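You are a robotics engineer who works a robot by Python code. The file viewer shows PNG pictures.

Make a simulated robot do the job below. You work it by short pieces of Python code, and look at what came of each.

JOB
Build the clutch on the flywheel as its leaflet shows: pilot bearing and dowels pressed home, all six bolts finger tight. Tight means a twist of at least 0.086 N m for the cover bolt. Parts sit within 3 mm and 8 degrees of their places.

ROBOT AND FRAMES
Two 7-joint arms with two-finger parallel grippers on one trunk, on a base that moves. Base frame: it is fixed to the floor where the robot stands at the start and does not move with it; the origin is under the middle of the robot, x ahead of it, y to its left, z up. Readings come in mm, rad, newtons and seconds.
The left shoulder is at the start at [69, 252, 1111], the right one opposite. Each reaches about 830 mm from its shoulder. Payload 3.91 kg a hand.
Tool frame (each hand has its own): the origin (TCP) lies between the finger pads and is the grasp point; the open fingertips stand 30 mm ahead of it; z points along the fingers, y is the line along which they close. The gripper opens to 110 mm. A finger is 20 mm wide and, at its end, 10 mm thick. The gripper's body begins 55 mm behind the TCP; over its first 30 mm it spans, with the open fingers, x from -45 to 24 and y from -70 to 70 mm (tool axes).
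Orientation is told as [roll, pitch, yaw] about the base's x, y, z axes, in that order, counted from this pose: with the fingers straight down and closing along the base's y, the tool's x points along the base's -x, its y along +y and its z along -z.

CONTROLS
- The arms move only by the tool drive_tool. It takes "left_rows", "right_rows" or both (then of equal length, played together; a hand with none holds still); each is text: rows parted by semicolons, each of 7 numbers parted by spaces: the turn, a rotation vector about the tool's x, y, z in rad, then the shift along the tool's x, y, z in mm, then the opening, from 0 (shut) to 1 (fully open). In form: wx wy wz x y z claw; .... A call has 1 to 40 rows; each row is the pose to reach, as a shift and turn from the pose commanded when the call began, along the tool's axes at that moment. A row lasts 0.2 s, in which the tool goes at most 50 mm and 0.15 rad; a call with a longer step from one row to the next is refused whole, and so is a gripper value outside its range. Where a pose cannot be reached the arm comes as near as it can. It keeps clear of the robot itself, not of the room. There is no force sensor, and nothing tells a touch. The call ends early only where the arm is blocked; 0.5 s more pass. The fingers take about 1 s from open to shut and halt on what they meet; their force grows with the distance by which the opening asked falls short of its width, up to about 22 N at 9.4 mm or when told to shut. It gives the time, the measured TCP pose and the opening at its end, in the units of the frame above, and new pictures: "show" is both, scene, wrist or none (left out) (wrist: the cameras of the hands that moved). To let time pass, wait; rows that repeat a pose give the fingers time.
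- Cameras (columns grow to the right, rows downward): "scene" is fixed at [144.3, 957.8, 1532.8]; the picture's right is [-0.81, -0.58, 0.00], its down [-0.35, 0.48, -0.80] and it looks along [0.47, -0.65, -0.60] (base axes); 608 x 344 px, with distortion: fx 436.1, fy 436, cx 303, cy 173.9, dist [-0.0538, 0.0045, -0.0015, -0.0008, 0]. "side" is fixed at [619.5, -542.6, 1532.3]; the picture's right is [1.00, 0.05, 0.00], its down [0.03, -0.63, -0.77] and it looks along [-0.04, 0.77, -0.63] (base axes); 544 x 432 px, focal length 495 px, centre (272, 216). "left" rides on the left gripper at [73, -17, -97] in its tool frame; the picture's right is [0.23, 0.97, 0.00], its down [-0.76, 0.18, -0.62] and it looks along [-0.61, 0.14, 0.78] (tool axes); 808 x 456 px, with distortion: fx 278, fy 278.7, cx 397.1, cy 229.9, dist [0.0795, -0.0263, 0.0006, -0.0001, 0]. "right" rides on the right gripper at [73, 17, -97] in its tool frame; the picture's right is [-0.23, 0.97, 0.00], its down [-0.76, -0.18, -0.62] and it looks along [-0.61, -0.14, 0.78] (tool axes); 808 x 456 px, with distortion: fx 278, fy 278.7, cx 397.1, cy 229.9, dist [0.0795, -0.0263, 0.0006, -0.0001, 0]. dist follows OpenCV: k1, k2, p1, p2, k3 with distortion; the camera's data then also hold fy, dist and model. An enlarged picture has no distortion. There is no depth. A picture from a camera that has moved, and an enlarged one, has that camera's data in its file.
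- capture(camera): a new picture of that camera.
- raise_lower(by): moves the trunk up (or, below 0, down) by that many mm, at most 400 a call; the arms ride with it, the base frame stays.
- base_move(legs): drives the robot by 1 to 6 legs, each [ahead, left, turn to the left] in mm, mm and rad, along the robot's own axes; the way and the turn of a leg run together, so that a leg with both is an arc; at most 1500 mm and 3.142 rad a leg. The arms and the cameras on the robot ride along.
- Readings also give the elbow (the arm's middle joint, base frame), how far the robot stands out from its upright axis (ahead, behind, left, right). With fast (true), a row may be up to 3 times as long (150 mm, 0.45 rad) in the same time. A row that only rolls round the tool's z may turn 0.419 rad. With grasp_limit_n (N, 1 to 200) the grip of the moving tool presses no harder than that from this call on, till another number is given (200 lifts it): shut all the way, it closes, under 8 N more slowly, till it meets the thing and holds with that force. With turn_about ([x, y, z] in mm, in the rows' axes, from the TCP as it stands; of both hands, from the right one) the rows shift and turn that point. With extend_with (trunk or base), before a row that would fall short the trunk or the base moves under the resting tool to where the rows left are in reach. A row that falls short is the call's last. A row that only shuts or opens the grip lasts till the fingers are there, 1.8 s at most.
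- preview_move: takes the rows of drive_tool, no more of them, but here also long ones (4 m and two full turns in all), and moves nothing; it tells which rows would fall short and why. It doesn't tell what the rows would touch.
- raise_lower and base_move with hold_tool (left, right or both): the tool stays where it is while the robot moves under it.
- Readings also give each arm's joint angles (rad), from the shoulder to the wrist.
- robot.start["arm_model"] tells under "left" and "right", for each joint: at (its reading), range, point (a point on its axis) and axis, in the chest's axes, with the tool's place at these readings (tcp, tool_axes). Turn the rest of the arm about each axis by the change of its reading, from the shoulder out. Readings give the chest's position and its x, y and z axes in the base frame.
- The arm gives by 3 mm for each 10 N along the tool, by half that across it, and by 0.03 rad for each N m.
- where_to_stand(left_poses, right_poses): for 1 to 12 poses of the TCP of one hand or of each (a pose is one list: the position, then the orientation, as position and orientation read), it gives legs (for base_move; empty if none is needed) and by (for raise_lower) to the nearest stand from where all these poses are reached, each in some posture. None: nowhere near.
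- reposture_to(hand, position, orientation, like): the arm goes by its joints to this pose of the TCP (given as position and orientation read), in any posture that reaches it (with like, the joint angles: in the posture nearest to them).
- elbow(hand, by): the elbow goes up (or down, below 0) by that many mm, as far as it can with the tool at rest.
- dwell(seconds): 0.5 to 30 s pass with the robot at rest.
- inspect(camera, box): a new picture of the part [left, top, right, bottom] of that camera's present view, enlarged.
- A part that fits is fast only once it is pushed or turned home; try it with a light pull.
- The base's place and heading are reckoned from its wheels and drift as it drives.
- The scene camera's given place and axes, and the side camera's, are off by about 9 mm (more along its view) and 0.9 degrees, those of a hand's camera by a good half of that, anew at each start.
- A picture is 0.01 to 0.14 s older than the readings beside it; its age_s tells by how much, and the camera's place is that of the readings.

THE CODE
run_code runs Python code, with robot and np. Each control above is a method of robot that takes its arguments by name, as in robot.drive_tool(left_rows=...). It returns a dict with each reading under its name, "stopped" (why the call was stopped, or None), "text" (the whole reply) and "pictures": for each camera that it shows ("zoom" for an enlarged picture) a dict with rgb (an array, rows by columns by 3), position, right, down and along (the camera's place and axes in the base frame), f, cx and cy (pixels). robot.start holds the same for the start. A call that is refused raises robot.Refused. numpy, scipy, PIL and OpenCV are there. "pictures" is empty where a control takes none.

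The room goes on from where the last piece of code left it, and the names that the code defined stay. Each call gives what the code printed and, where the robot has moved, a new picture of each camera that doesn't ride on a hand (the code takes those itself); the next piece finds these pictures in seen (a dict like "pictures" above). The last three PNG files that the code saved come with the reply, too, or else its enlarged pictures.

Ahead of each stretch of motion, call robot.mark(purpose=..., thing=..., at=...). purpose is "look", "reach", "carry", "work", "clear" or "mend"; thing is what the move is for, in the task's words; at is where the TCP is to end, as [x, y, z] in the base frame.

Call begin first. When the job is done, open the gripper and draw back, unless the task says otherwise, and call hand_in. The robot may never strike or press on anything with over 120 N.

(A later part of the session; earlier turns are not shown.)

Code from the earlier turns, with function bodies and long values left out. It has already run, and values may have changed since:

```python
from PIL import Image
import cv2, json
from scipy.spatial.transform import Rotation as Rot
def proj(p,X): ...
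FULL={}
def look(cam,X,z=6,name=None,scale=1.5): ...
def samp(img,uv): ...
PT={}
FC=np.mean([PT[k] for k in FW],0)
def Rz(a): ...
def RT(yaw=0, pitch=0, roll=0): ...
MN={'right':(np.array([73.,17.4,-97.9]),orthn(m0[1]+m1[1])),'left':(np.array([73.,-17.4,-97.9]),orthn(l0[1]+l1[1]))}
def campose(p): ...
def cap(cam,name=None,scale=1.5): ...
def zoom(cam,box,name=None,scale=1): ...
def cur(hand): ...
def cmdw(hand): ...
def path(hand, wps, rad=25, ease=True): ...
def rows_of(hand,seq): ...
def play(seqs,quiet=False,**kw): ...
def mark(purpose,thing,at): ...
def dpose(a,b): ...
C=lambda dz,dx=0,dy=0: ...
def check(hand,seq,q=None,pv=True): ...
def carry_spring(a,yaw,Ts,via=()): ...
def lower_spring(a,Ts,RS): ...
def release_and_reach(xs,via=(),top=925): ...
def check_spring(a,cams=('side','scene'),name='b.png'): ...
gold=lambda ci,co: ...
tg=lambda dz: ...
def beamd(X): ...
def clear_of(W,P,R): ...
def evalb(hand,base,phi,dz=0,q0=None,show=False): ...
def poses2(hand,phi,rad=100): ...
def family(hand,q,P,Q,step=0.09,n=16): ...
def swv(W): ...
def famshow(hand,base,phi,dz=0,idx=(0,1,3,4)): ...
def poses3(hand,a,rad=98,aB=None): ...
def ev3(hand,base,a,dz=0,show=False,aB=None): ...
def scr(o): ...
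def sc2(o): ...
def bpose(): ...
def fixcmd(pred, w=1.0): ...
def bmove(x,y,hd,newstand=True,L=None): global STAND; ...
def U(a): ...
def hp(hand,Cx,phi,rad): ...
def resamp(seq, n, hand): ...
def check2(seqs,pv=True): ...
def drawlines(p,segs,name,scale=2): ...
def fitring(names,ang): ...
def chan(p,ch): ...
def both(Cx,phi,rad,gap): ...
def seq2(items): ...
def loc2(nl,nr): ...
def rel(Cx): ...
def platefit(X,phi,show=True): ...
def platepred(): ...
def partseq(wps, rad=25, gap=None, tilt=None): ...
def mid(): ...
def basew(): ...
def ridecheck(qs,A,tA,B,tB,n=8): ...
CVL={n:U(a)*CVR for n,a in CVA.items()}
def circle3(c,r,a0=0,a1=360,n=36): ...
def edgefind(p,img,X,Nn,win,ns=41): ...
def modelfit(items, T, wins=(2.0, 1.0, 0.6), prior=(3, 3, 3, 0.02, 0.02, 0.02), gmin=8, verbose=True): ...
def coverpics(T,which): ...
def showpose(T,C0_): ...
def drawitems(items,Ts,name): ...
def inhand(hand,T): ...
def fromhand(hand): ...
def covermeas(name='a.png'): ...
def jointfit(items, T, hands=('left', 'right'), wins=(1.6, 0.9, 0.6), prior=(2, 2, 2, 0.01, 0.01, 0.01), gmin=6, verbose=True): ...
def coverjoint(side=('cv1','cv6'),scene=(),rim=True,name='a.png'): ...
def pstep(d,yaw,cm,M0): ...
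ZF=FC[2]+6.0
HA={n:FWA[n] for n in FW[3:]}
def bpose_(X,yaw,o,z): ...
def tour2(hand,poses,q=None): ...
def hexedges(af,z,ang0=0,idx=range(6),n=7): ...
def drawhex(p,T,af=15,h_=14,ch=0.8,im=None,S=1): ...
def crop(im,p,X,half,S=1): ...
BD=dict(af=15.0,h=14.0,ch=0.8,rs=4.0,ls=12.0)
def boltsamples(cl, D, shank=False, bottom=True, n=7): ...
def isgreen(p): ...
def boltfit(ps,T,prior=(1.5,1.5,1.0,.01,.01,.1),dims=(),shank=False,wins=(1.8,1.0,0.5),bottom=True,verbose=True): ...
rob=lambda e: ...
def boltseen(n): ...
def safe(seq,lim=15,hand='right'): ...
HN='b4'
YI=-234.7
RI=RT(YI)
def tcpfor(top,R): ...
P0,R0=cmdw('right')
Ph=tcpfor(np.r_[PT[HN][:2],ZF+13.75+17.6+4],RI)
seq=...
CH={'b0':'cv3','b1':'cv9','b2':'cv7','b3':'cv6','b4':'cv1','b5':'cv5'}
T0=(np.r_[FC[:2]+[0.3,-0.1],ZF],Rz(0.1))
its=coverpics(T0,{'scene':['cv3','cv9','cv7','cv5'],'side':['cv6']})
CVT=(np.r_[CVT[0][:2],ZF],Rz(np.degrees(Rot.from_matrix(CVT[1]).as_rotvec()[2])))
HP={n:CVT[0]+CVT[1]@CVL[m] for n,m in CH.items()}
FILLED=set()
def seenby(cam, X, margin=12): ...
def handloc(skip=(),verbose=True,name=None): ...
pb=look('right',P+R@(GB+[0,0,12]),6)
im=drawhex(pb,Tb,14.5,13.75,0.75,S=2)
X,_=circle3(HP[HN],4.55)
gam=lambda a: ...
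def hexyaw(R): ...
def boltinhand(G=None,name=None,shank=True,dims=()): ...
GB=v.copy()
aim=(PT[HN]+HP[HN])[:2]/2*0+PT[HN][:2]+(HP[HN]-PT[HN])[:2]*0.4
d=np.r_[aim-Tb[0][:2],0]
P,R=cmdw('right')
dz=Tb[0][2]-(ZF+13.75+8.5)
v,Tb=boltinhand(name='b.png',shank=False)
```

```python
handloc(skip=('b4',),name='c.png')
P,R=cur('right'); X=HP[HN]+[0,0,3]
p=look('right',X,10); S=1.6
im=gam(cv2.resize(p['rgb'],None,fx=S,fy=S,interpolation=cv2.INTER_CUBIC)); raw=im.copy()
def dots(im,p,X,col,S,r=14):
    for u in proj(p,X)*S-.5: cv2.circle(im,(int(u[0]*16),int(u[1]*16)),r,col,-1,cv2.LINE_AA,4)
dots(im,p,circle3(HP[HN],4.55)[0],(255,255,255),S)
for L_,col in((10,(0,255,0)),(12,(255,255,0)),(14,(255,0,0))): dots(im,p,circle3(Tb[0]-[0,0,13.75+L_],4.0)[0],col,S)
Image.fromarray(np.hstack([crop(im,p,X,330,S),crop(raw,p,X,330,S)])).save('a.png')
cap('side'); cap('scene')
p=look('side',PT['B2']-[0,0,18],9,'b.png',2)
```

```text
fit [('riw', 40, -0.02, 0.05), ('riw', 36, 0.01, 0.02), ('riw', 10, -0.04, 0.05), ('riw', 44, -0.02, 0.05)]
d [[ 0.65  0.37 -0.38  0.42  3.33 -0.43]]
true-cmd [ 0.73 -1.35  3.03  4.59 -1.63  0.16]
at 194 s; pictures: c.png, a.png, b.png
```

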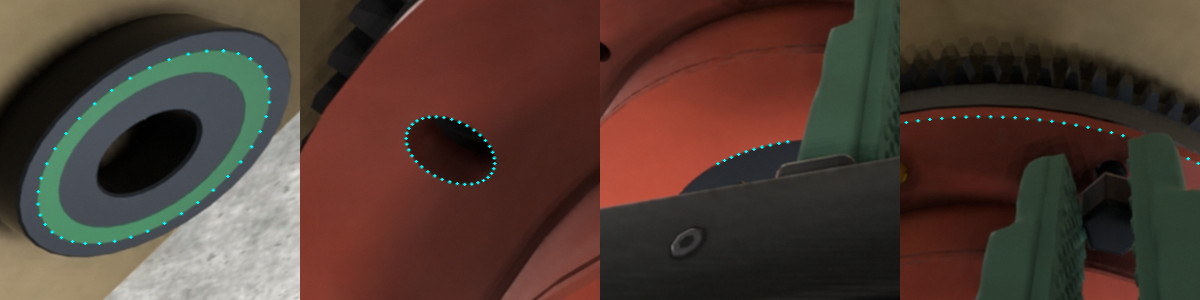

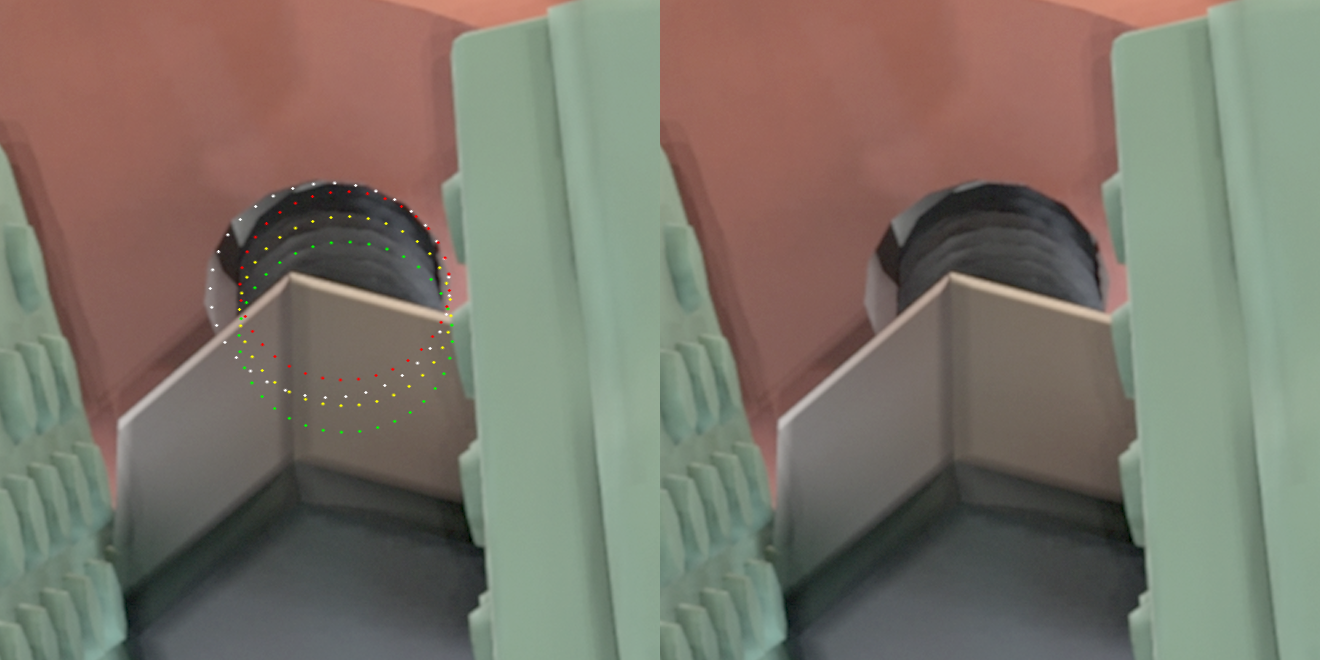

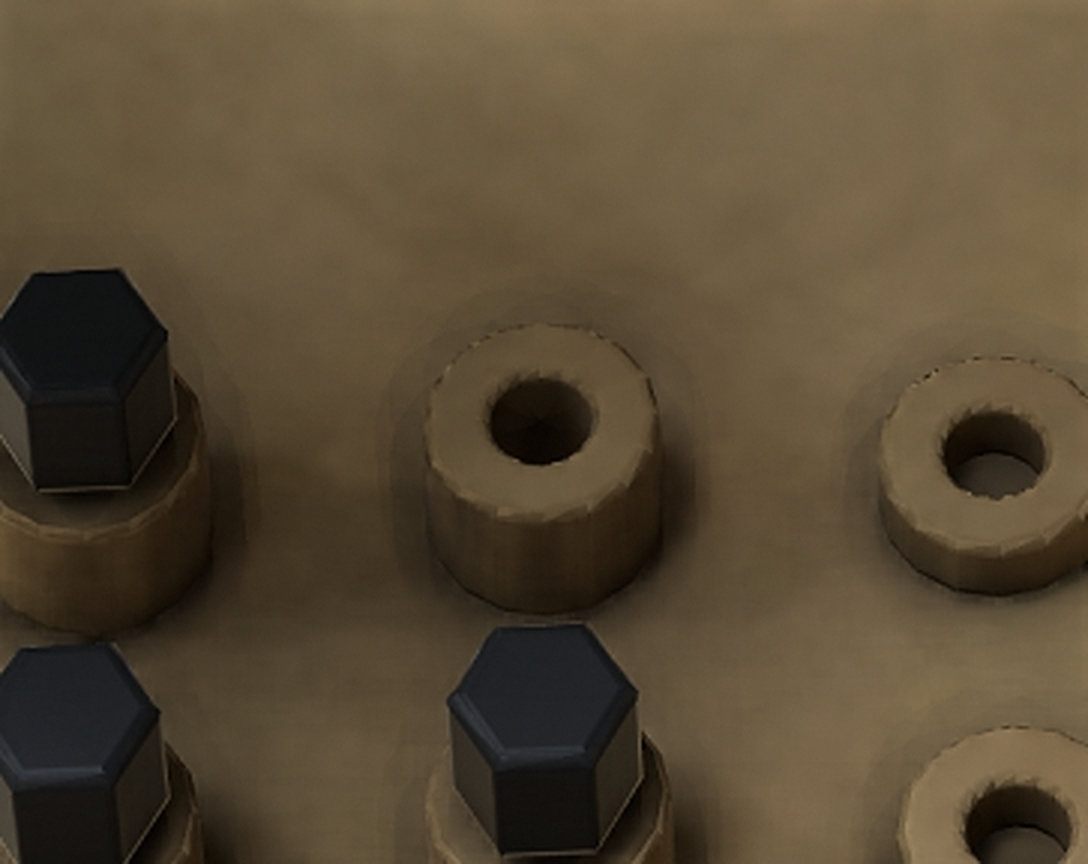

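```python
BD['ls']=14.0
mark('mend','cover bolt',cmdw('right')[0])
P,R=cmdw('right')
play({'right':[(P+np.array(d),R,0) for d in([0.3,-0.05,3.4],[0.75,-0.2,3.4],[0.75,-0.2,1.0])]})
handloc(skip=('b4',),verbose=False); v,Tb=boltinhand(name='b.png',shank=False)
def holeview(name='a.png'):
    X=HP[HN]+[0,0,3]; p=look('right',X,10); S=1.6
    im=gam(cv2.resize(p['rgb'],None,fx=S,fy=S,interpolation=cv2.INTER_CUBIC)); raw=im.copy()
    dots(im,p,circle3(HP[HN],4.55)[0],(255,255,255),S); dots(im,p,circle3(np.r_[Tb[0][:2],ZF],4.0)[0],(255,255,0),S)
    Image.fromarray(np.hstack([crop(im,p,X,330,S),crop(raw,p,X,330,S)])).save(name)
holeview()
```

```text
right t 194.9 at [686.59 139.49 917.4 ] err [-0.34 -0.84  1.48] mrad [ 1.5 -3.8  0.9] gap 13.7 q [ 1.87  0.91 -1.28  1.6  -1.7   1.7   1.8 ] elb [ 466.  -69. 1069.]
true-cmd [ 0.99 -1.3   2.09  4.53 -0.1  -0.22]
bolt in tool [-7.47  0.22 20.02] off hole [ 0.53  0.66 32.93] turn in grip 0.0 [('ri', 39, 0.06)] {}
at 195 s; pictures: scene, side, b.png, a.png
```

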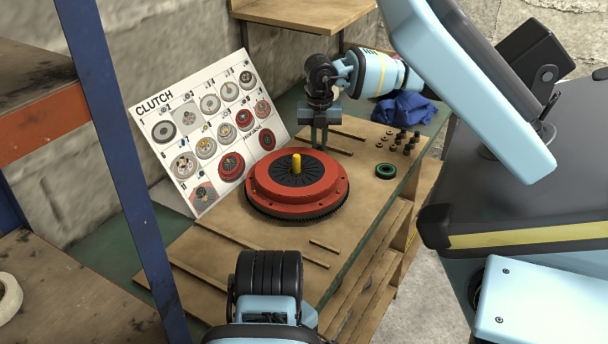

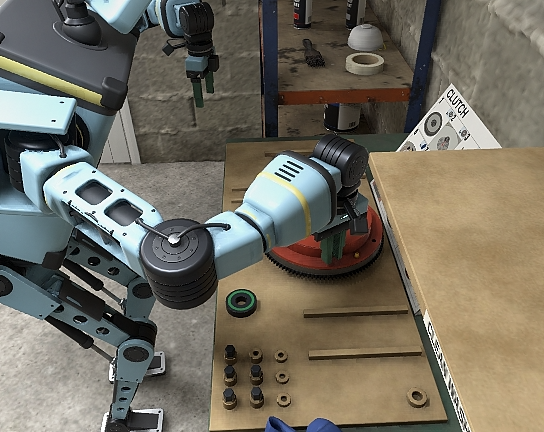

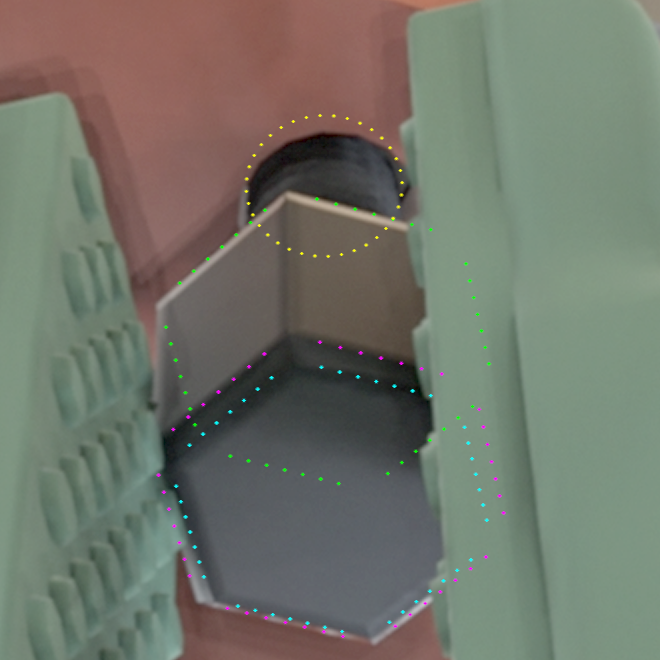

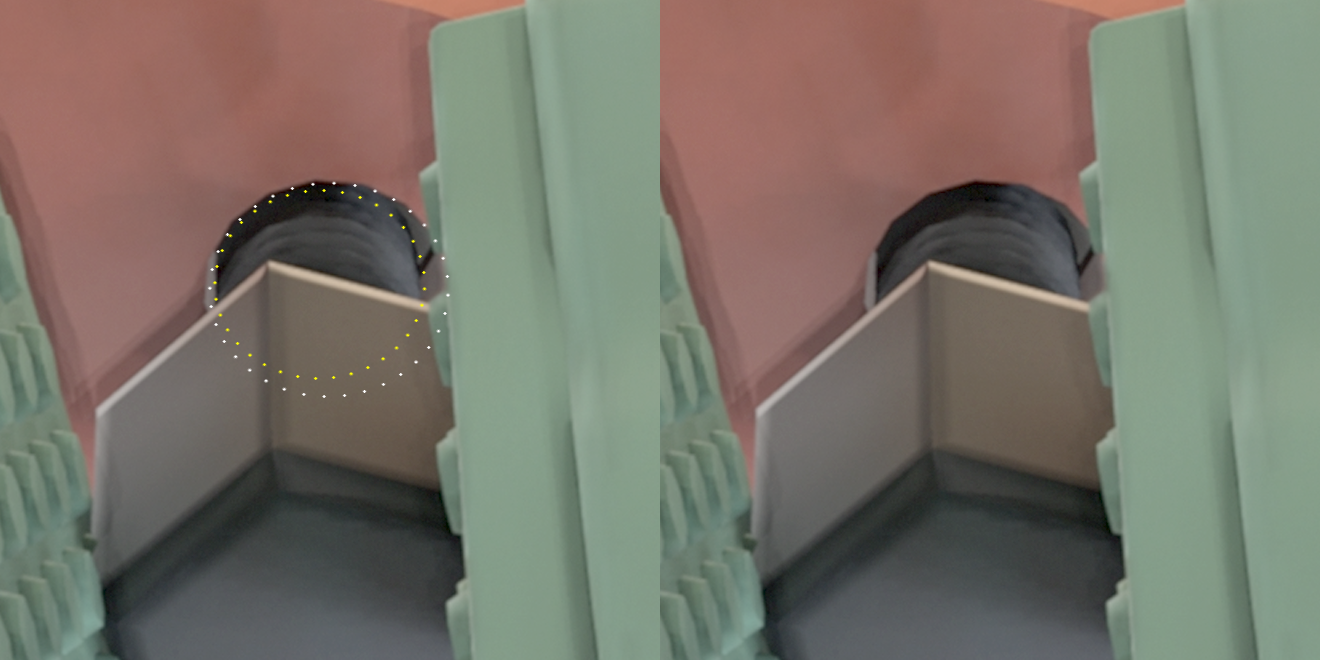

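```python
cap('side'); cap('scene'); X=Tb[0]-[0,0,8]
ims=[]
for cam,S in(('side',3),('scene',4)):
    p=look(cam,X,8); im=gam(cv2.resize(p['rgb'],None,fx=S,fy=S,interpolation=cv2.INTER_CUBIC)); raw=im.copy(); drawhex(p,Tb,14.5,13.75,0.75,im=im,S=S)
    dots(im,p,circle3(HP[HN],4.55)[0],(255,255,255),S); P,R=cur('right')
    dots(im,p,np.array([P+R@[a,b,30] for a in(-10,10) for b in(-7.2,7.2)]),(255,0,0),S,40)
    ims.append(np.hstack([crop(im,p,X,300,S),crop(raw,p,X,300,S)]))
Image.fromarray(np.vstack(ims)).save('a.png')
zoom('scene',[236,85,292,125],'b.png',2)
```

```text
at 195 s; pictures: a.png, b.png
```

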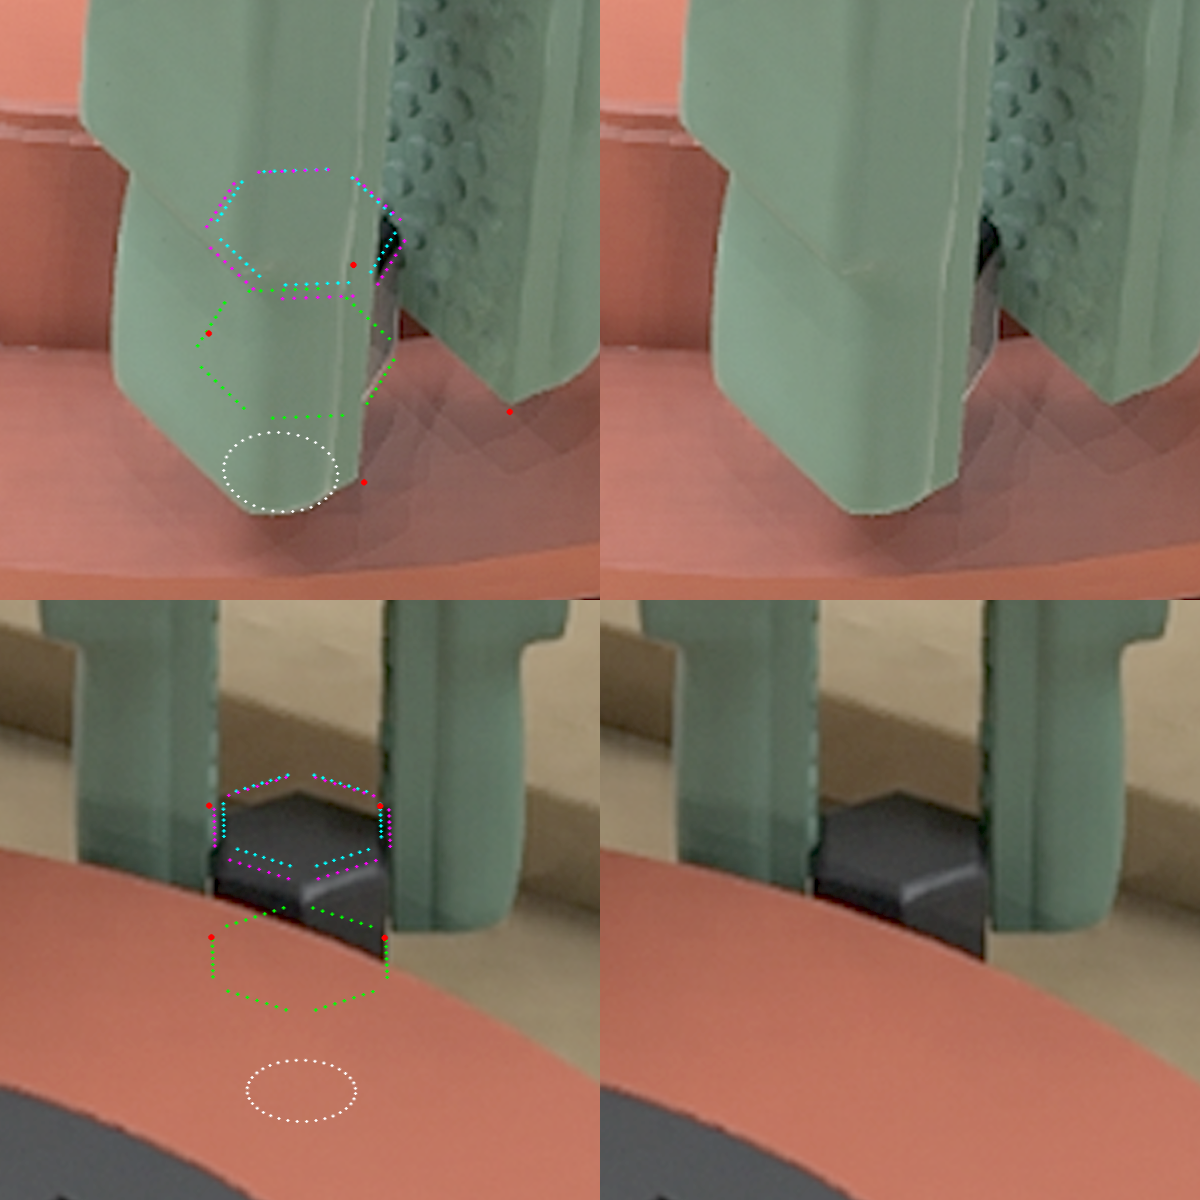

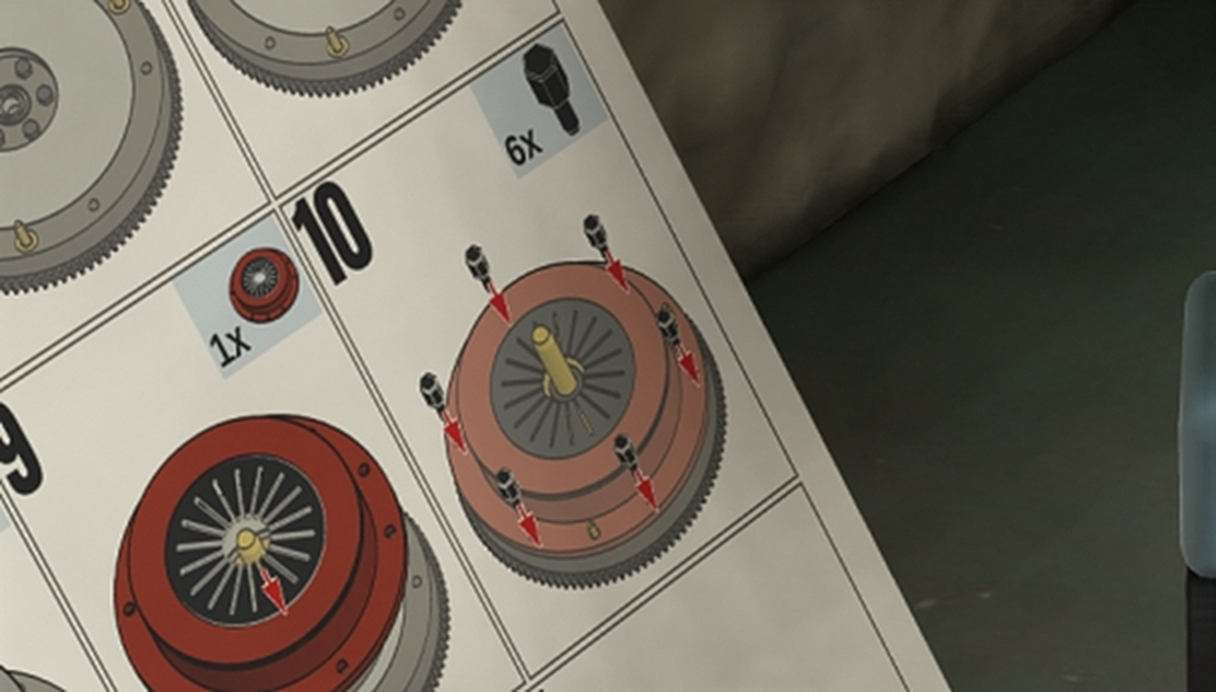

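```python
P,R=cur('right'); Rb=R@np.diag([1.,-1,-1]); G=np.array([-8.3,0,21.4])
pb=look('right',P+R@(G+[0,0,12]),6); psn=look('scene',P+R@G,8)
for dims in(('af','h','ch'),):
    Tb=boltfit([pb,psn],(P+R@G,Rb),prior=(1.,0.5,1.0,.003,.003,.03),dims=dims,wins=(0.9,0.6,0.45),bottom=True)
    print(R.T@(Tb[0]-P),Tb[0]-PT[HN],Tb[0]-HP[HN])
D=boltfit.D
Image.fromarray(gam(np.hstack([crop(drawhex(pb,Tb,D['af'],D['h'],D['ch'],S=2),pb,Tb[0]-[0,0,8],330,2),crop(drawhex(psn,Tb,D['af'],D['h'],D['ch'],S=6),psn,Tb[0],330,6)]))).save('a.png')
# the cover against the flywheel: dowels in their holes
ims=[]
for cam,n in(('right','dB'),('side','dB'),('scene','dA'),('scene','dC')):
    X=np.r_[PT[n][:2],ZF+2]; p=look(cam,X,10); S=2 if cam=='right' else 3
    im=gam(cv2.resize(p['rgb'],None,fx=S,fy=S,interpolation=cv2.INTER_CUBIC))
    m={'dB':'cv2','dA':'cv8','dC':'cv4'}[n]
    dots(im,p,circle3(CVT[0]+CVT[1]@CVL[m],4.55,n=24)[0],(255,255,255),S); dots(im,p,circle3(np.r_[PT[n][:2],ZF],4.0,n=24)[0],(0,255,255),S)
    ims.append(crop(im,p,X,170,S))
Image.fromarray(np.hstack(ims)).save('b.png')
```

```text
bolt [683.03 145.9  896.32] yaw -54.5 tilt [ 1. -6.] [('ri', 35, 0.02), ('sc', 31, 0.09)] {'af': np.float64(14.79), 'h': np.float64(13.49), 'ch': np.float64(0.44)}
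[-8.36  0.07 21.73] [ 0.14  1.48 31.23] [ 0.03  0.72 25.22]
at 195 s; pictures: a.png, b.png
```

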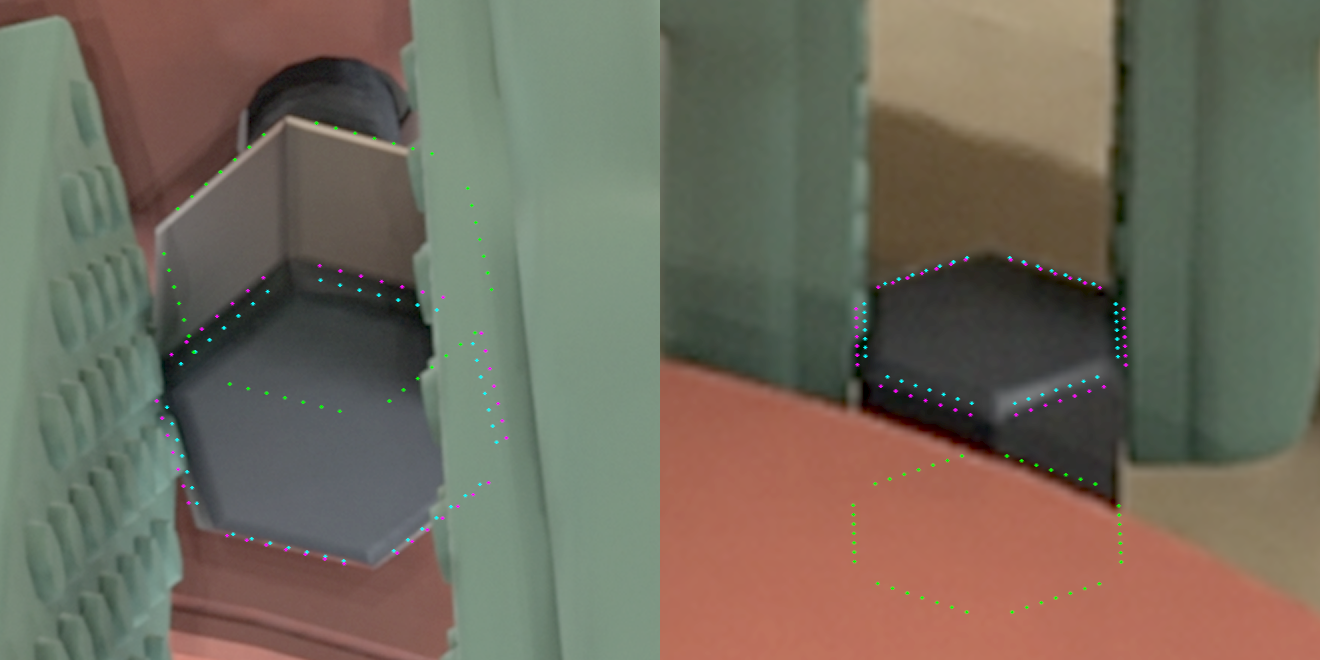

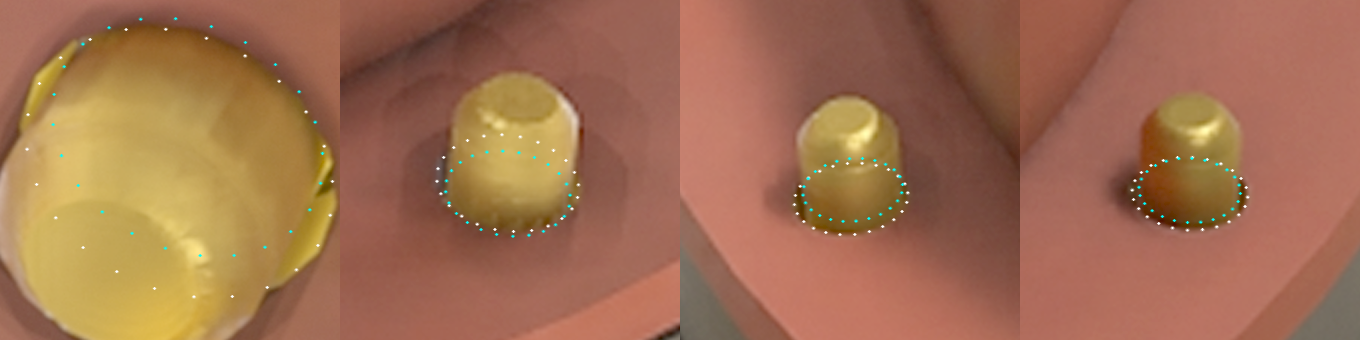

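```python
BD.update(af=14.8,h=13.55,ch=0.5,ls=17.7)
GB=np.array([-8.36,0.07,21.7])
def boltinhand(G=None,name=None,zs=0.25,extra=()):
    P,R=cur('right'); G=GB if G is None else G; pb=look('right',P+R@(G+[0,0,12]),6)
    Rb=R@np.diag([1.,-1,-1]); ps=[pb]
    for c in extra: cap(c); ps.append(look(c,P+R@G,8))
    Tb=boltfit(ps,(P+R@G,Rb),prior=(1.,0.4,zs,.003,.003,.05),wins=(1.2,0.7,0.45),verbose=False); v=R.T@(Tb[0]-P)
    if name: Image.fromarray(gam(np.hstack([crop(drawhex(p,Tb,14.8,13.55,0.5,S=2 if i==0 else 5),p,Tb[0]-[0,0,8],300,2 if i==0 else 5) for i,p in enumerate(ps)]))).save(name)
    print('bolt in tool',v,'off hole',Tb[0]-PT[HN],'turn in grip %.1f'%hexyaw(Rb.T@Tb[1]),boltfit.q)
    return v,Tb
P,R=cmdw('right')
play({'right':[(P+np.array(d),R,0) for d in([-0.1,-0.5,2.8],[-0.2,-1.35,2.6],[-0.2,-1.35,1.0],[-0.2,-1.35,-0.6])]})
handloc(skip=('b4',),verbose=False); v,Tb=boltinhand(name='b.png',zs=1,extra=('scene',)); holeview()
```

```text
right t 195.9 at [687.69 137.39 915.6 ] err [ 0.96 -1.59  0.28] mrad [-1.9 -2.5 -1.1] gap 13.7 q [ 1.87  0.91 -1.28  1.6  -1.7   1.7   1.8 ] elb [ 470.  -70. 1072.]
true-cmd [ 1.7  -1.8   0.03  3.79 -1.7  -1.23]
bolt in tool [-8.34  0.08 21.67] off hole [ 0.7  -0.4  28.62] turn in grip 0.2 [('ri', 36, 0.04), ('sc', 16, 0.04)]
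at 196 s; pictures: scene, side, b.png, a.png
```

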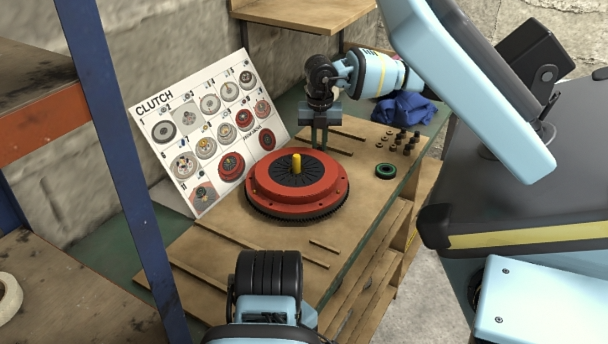

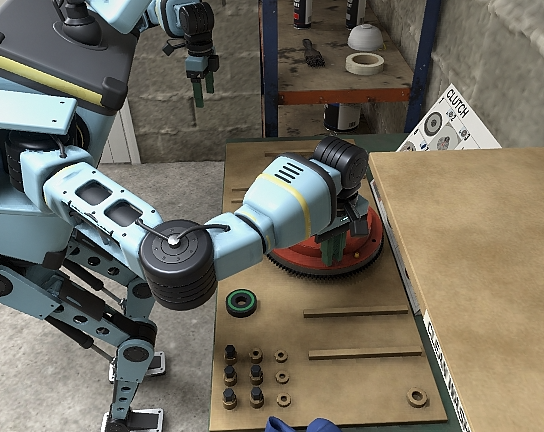

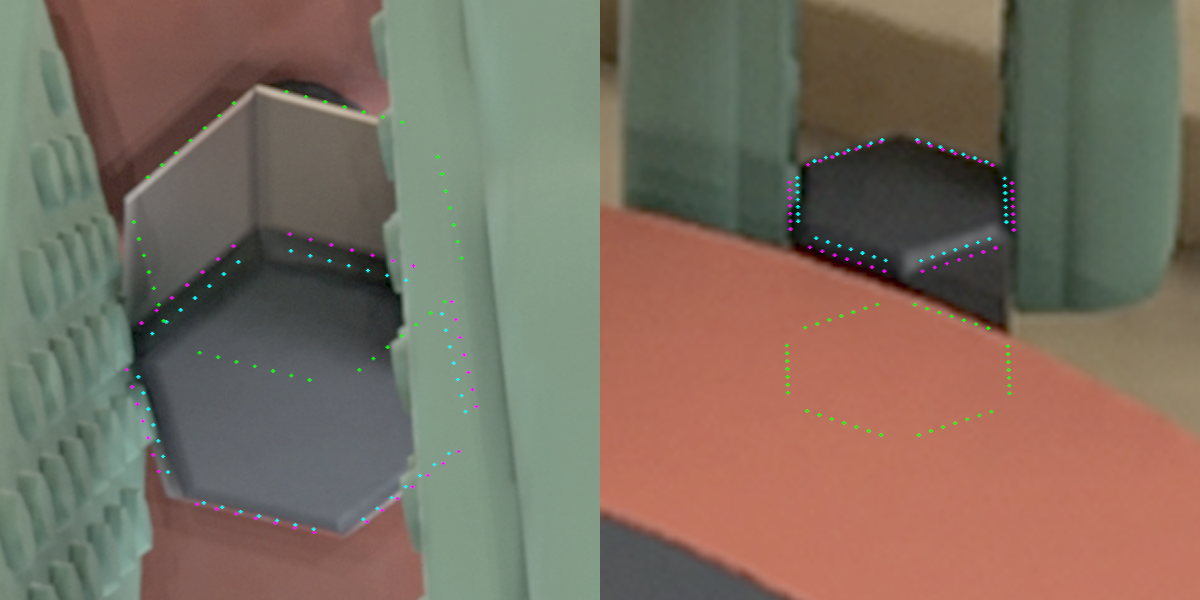

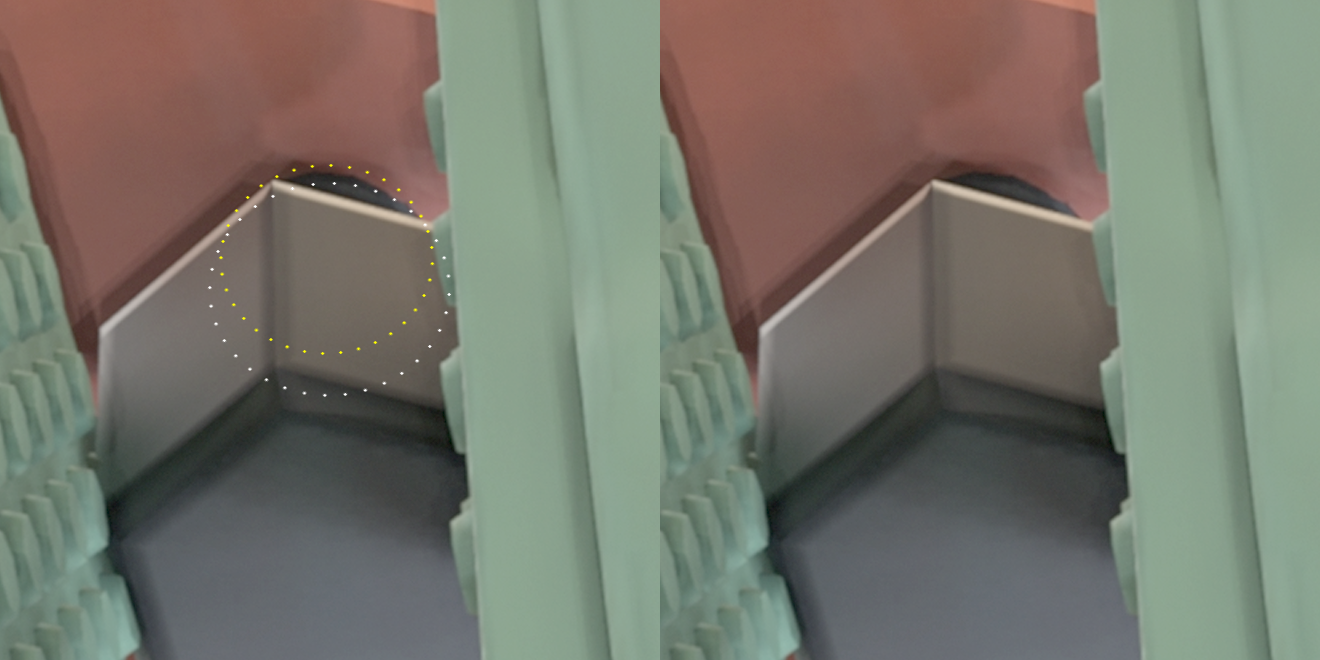

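```python
mark('carry','cover bolt',cmdw('right')[0]-[0,0,5])
P,R=cmdw('right')
play({'right':[(P+np.array(d),R,0) for d in([-0.4,0.2,-2.2],[-0.5,0.3,-4.5])]})
handloc(skip=('b4',),verbose=False); v,Tb=boltinhand(name='b.png')
```

```text
right t 196.7 at [688.09 137.89 910.9 ] err [ 1.86 -1.38  0.08] mrad [-1.9 -2.5 -3.1] gap 13.9 q [ 1.86  0.91 -1.28  1.6  -1.7   1.69  1.8 ] elb [ 463.  -68. 1069.]
true-cmd [ 1.2  -2.08  0.08  3.21 -3.87 -1.47]
bolt in tool [-8.39  0.06 21.76] off hole [-0.27 -0.35 24.06] turn in grip 0.5 [('ri', 39, 0.03)]
at 197 s; pictures: scene, side, b.png
```

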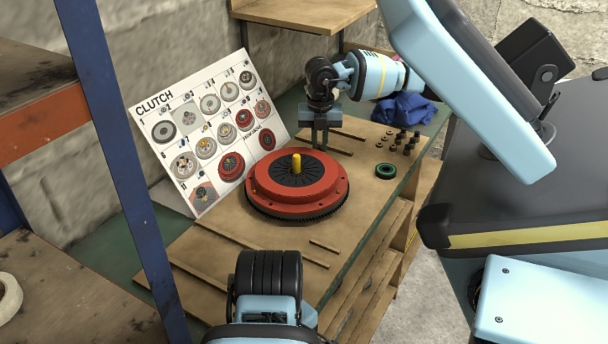

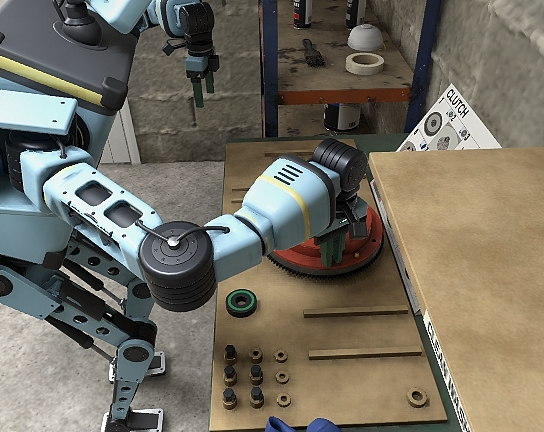

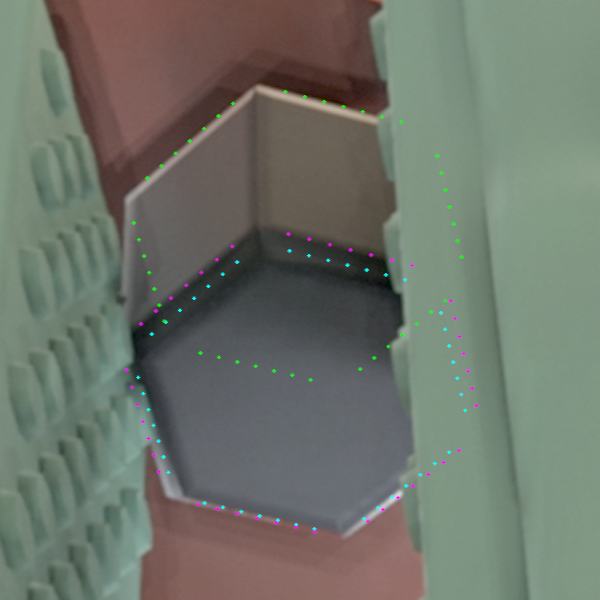

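```python
P,R=cmdw('right')
play({'right':[(P+np.array(d),R,0) for d in([0.1,0.2,-2.2],[0.15,0.3,-4.4])]})
handloc(skip=('b4',),verbose=False); v,Tb=boltinhand(name='b.png')
```

```text
right t 197.3 at [687.99 137.89 910.9 ] err [ 1.61 -1.69  4.48] mrad [-0.7 -4.2 -3.1] gap 13.8 q [ 1.86  0.91 -1.28  1.6  -1.71  1.69  1.8 ] elb [ 462.  -70. 1066.]
true-cmd [ 1.32 -2.11  3.58  3.06 -3.28 -1.78]
bolt in tool [-8.42  0.09 22.  ] off hole [-0.06 -0.06 22.93] turn in grip -0.1 [('ri', 39, 0.05)]
at 197 s; pictures: scene, side, b.png
```

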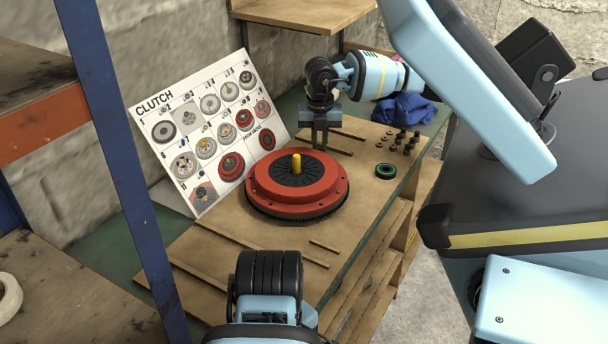

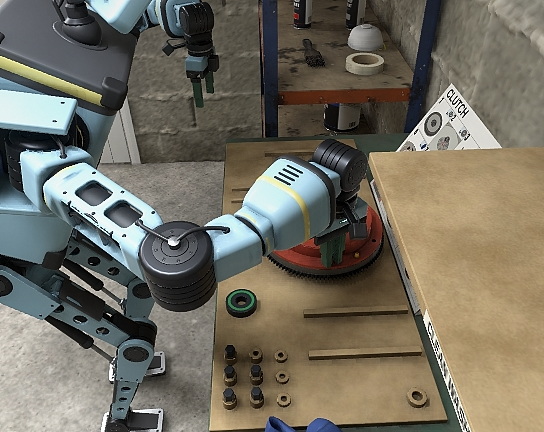

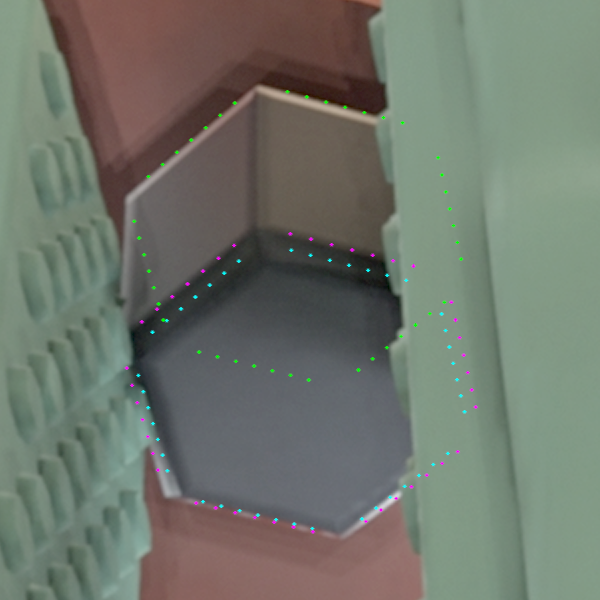

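```python
GB=np.array([-8.4,0.08,21.9])
P,R0B=cmdw('right'); AX=P+R0B@GB
def sp(th,dz=0,gap=0,out=0):
    R=R0B@Rz(th); return (AX+[0,0,dz]-R@GB+U(HA[HN])*out,R,gap/110)
mark('work','cover bolt',sp(60,1)[0])
seq=[sp(12,1.0),sp(30,1.3),sp(48,1.3),sp(60,1.2)]
try: play({'right':seq})
except robot.Refused as e:
    print('refused',e); play({'right':seq},fast=True)
handloc(skip=('b4',),verbose=True); v,Tb=boltinhand(name='b.png'); print(hexyaw(Tb[1]))
cap('right','a.png');
```

```text
refused row 2 steps farther than a row can; nothing moved
right t 198.5 at [678.79 136.49 909.9 ] err [ 0.77 -2.23  2.28] mrad [-5.6 -5.1  5.1] gap 13.8 q [ 1.82  0.92 -1.24  1.64 -1.72  1.7   2.86] elb [ 460.  -71. 1064.]
fit [('riw', 29, -0.06, 0.34), ('riw', 23, -0.02, 0.26)]
d [[ 0.52  0.14 -0.33  0.58 -0.22 -1.22]]
true-cmd [ 1.28 -2.27  1.93 -4.7  -6.41  3.08]
bolt in tool [-8.4   0.07 21.83] off hole [-0.02 -0.41 22.62] turn in grip -0.4 [('ri', 39, 0.04)]
-114.93219212521431
at 198 s; pictures: scene, side, b.png, a.png
```

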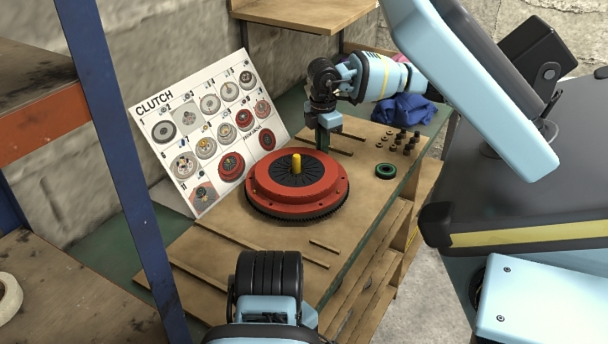

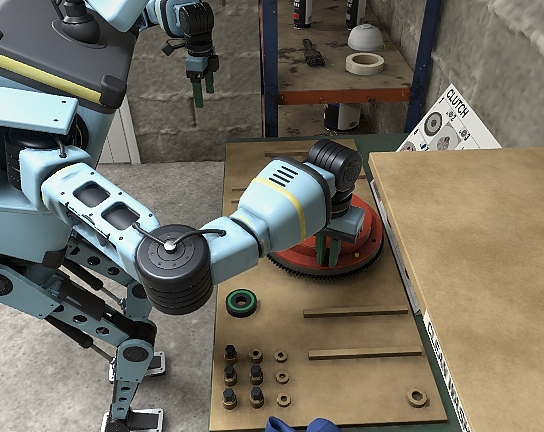

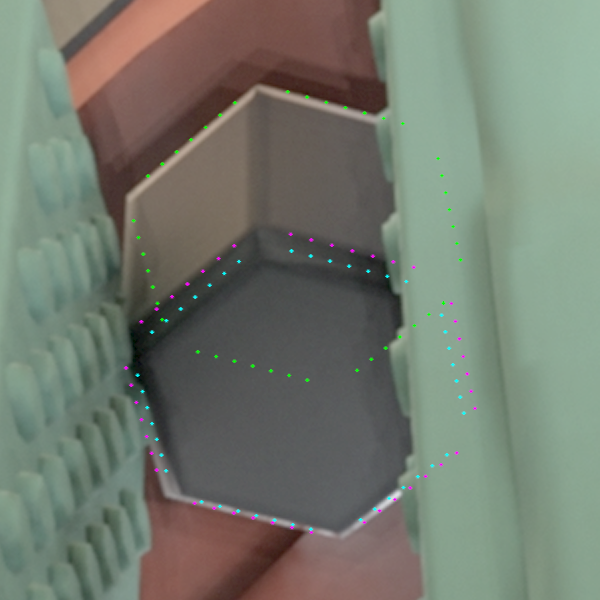

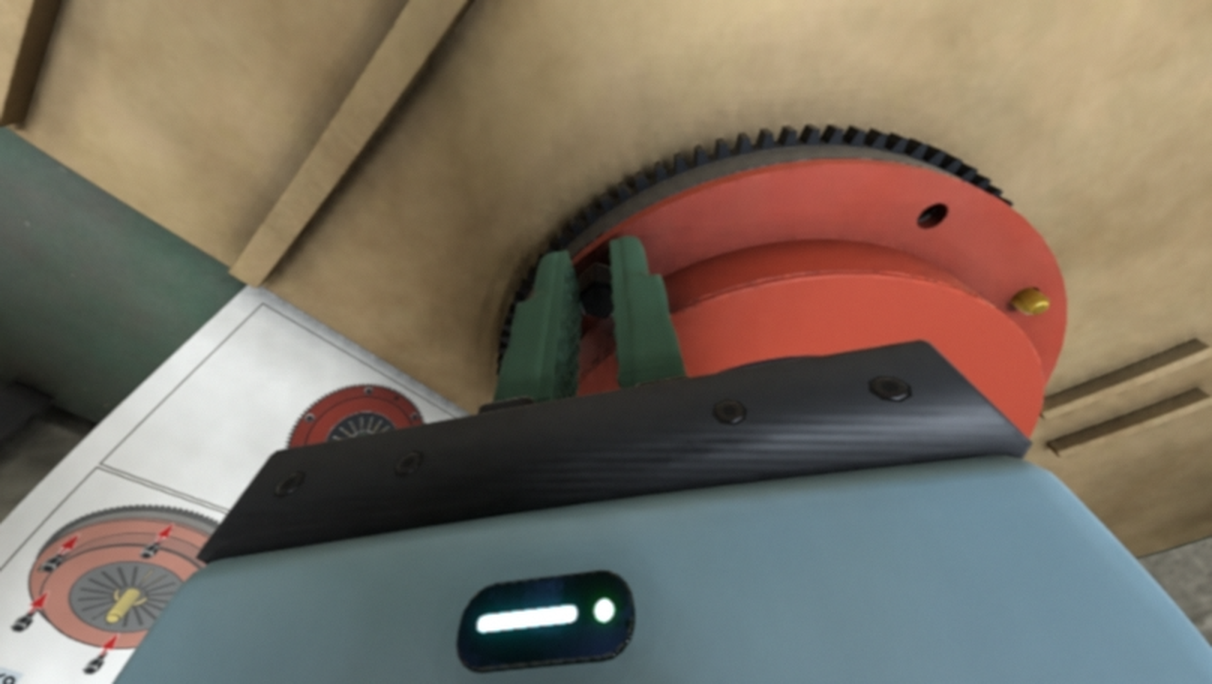

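```python
ZO=1.7
def windback(th0=60,gap=21,dz=None):
    dz=ZO if dz is None else dz
    P,R=cmdw('right')
    return [(P,R,gap/110)]+[sp(th0*f,dz,gap) for f in(0.72,0.34,0.07,0)]
play({'right':windback()},fast=True)
cap('scene'); cap('side'); cap('right')
its=coverpics(CVT,{'scene':['cv3','cv9','cv7','cv5'],'side':['cv6']})
its.append((look('scene',C(33),6),*circle3([0,0,26.85],70.3,20,250,60),1))
T=modelfit(its,CVT,wins=(1.2,0.7,0.6),prior=(.5,.5,.2,.001,.001,.003)); showpose(T,FC)
def boltz(cams,z0,yaw0,name=None,xy=0.15):
    X=np.r_[PT[HN][:2],FC[2]+z0]; ps=[look(c,X-[0,0,4],6 if c in MN else 8) for c in cams]
    T=boltfit(ps,(X,Rz(yaw0)),prior=(xy,xy,1.5,.001,.001,.15),wins=(1.2,0.7,0.45),verbose=False)
    print('head',cams,T[0]-PT[HN],'yaw %.1f'%hexyaw(T[1]),boltfit.q)
    if name: Image.fromarray(gam(np.hstack([crop(drawhex(p,T,14.8,13.55,0.5,S=2 if p['cam'] in MN else 5),p,T[0]-[0,0,6],300,2 if p['cam'] in MN else 5) for p in ps]))).save(name)
    return T
boltz(('scene',),22.5,5.3,'b.png')
handloc(skip=('b4',)); v,Tb=boltinhand(name='a.png',zs=1.0,extra=('scene',))
```

```text
right t 200.2 at [686.79 137.69 907.9 ] err [ 0.41 -1.89 -0.22] mrad [ 3.4 -1.3  1.9] gap 20.9 q [ 1.83  0.91 -1.26  1.6  -1.72  1.69  1.8 ] elb [ 462.  -70. 1066.]
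fit [(36, -0.09, 0.09), (36, -0.06, 0.06), (36, -0.09, 0.09), (36, -0.11, 0.11), (36, 0.01, 0.03), (60, -0.03, 0.07)]
centre [-0.27  0.78  6.02] tilt mrad [-0.58  0.07] yaw deg 0.20
head ('scene',) [ 0.09  0.05 22.94] yaw 5.2 [('sc', 27, 0.03)]
fit [('riw', 40, -0.02, 0.04), ('riw', 36, 0.01, 0.03), ('riw', 42, -0.03, 0.05)]
d [[ 1.25 -0.27 -0.36  2.34  0.39 -0.46]]
true-cmd [ 1.52 -2.06 -0.91  5.76 -1.36  1.12]
bolt in tool [-9.18  0.02 20.85] off hole [-0.3   0.68 21.31] turn in grip 0.4 [('ri', 61, 0.05), ('sc', 16, 0.09)]
at 200 s; pictures: scene, side, b.png, a.png
```

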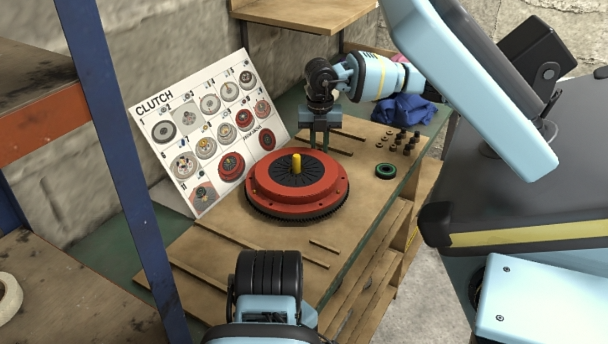

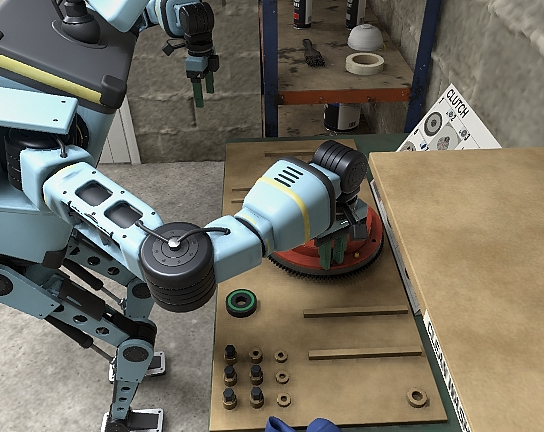

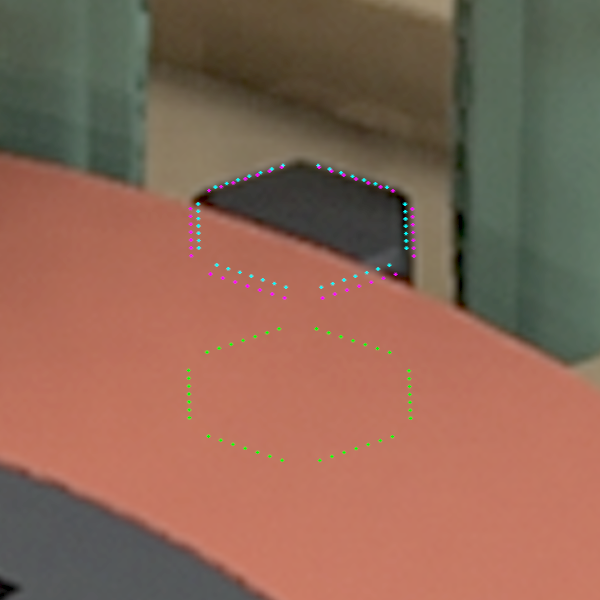

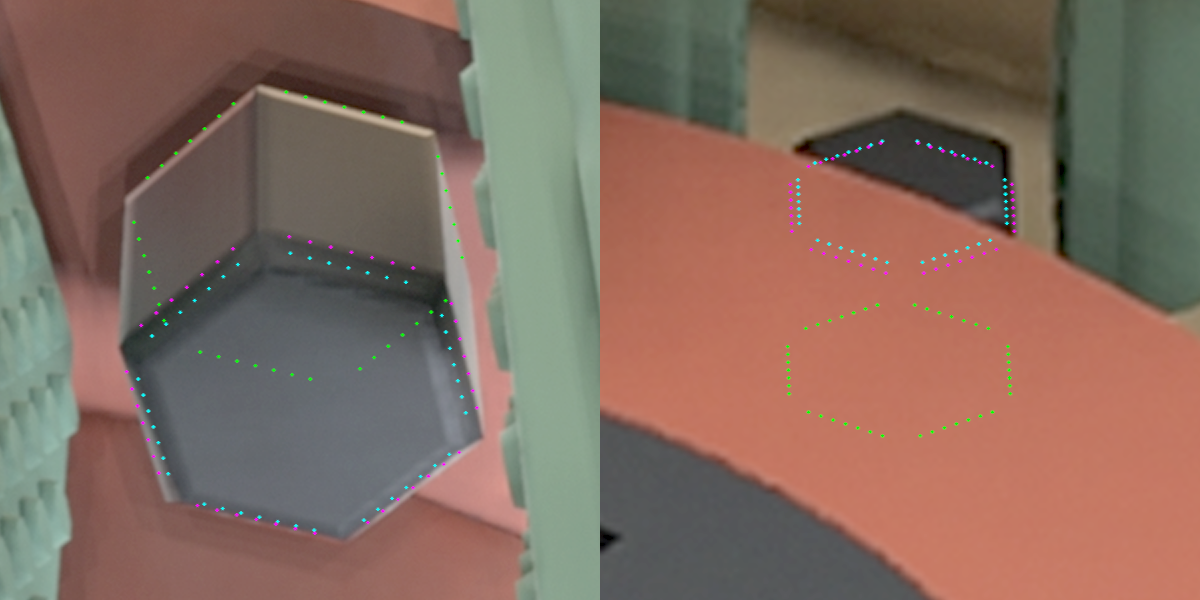

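```python
def stroke(push=0.7,gap=21,back=True,th=60):
    s=[sp(0,ZO,0)]+[sp(th*f,ZO-push*min(1,2*f),0) for f in(0.22,0.6,0.92,1)]
    if back: s+=[sp(th,ZO-push,gap)]+[sp(th*f,ZO,gap) for f in(0.72,0.34,0.07,0)]
    return s
play({'right':stroke()+stroke()+stroke()},fast=True)
cap('scene'); T=boltz(('scene',),22.3,5.3,'b.png')
handloc(skip=('b4',),verbose=False); T=boltz(('right',),T[0][2]-FC[2],5.3,'a.png')
```

```text
right t 207.7 at [687.19 138.99 907.7 ] err [ 0.81 -0.59 -0.42] mrad [ 0.8  0.6 -0.1] gap 20.7 q [ 1.85  0.91 -1.28  1.6  -1.71  1.68  1.8 ] elb [ 465.  -66. 1065.]
head ('scene',) [ 0.12  0.08 22.34] yaw 12.1 [('sc', 28, 0.06)]
true-cmd [ 1.36 -1.24 -0.99  2.7   0.59  3.08]
head ('right',) [-0.14  0.26 21.51] yaw 11.8 [('ri', 61, 0.05)]
at 208 s; pictures: scene, side, b.png, a.png
```

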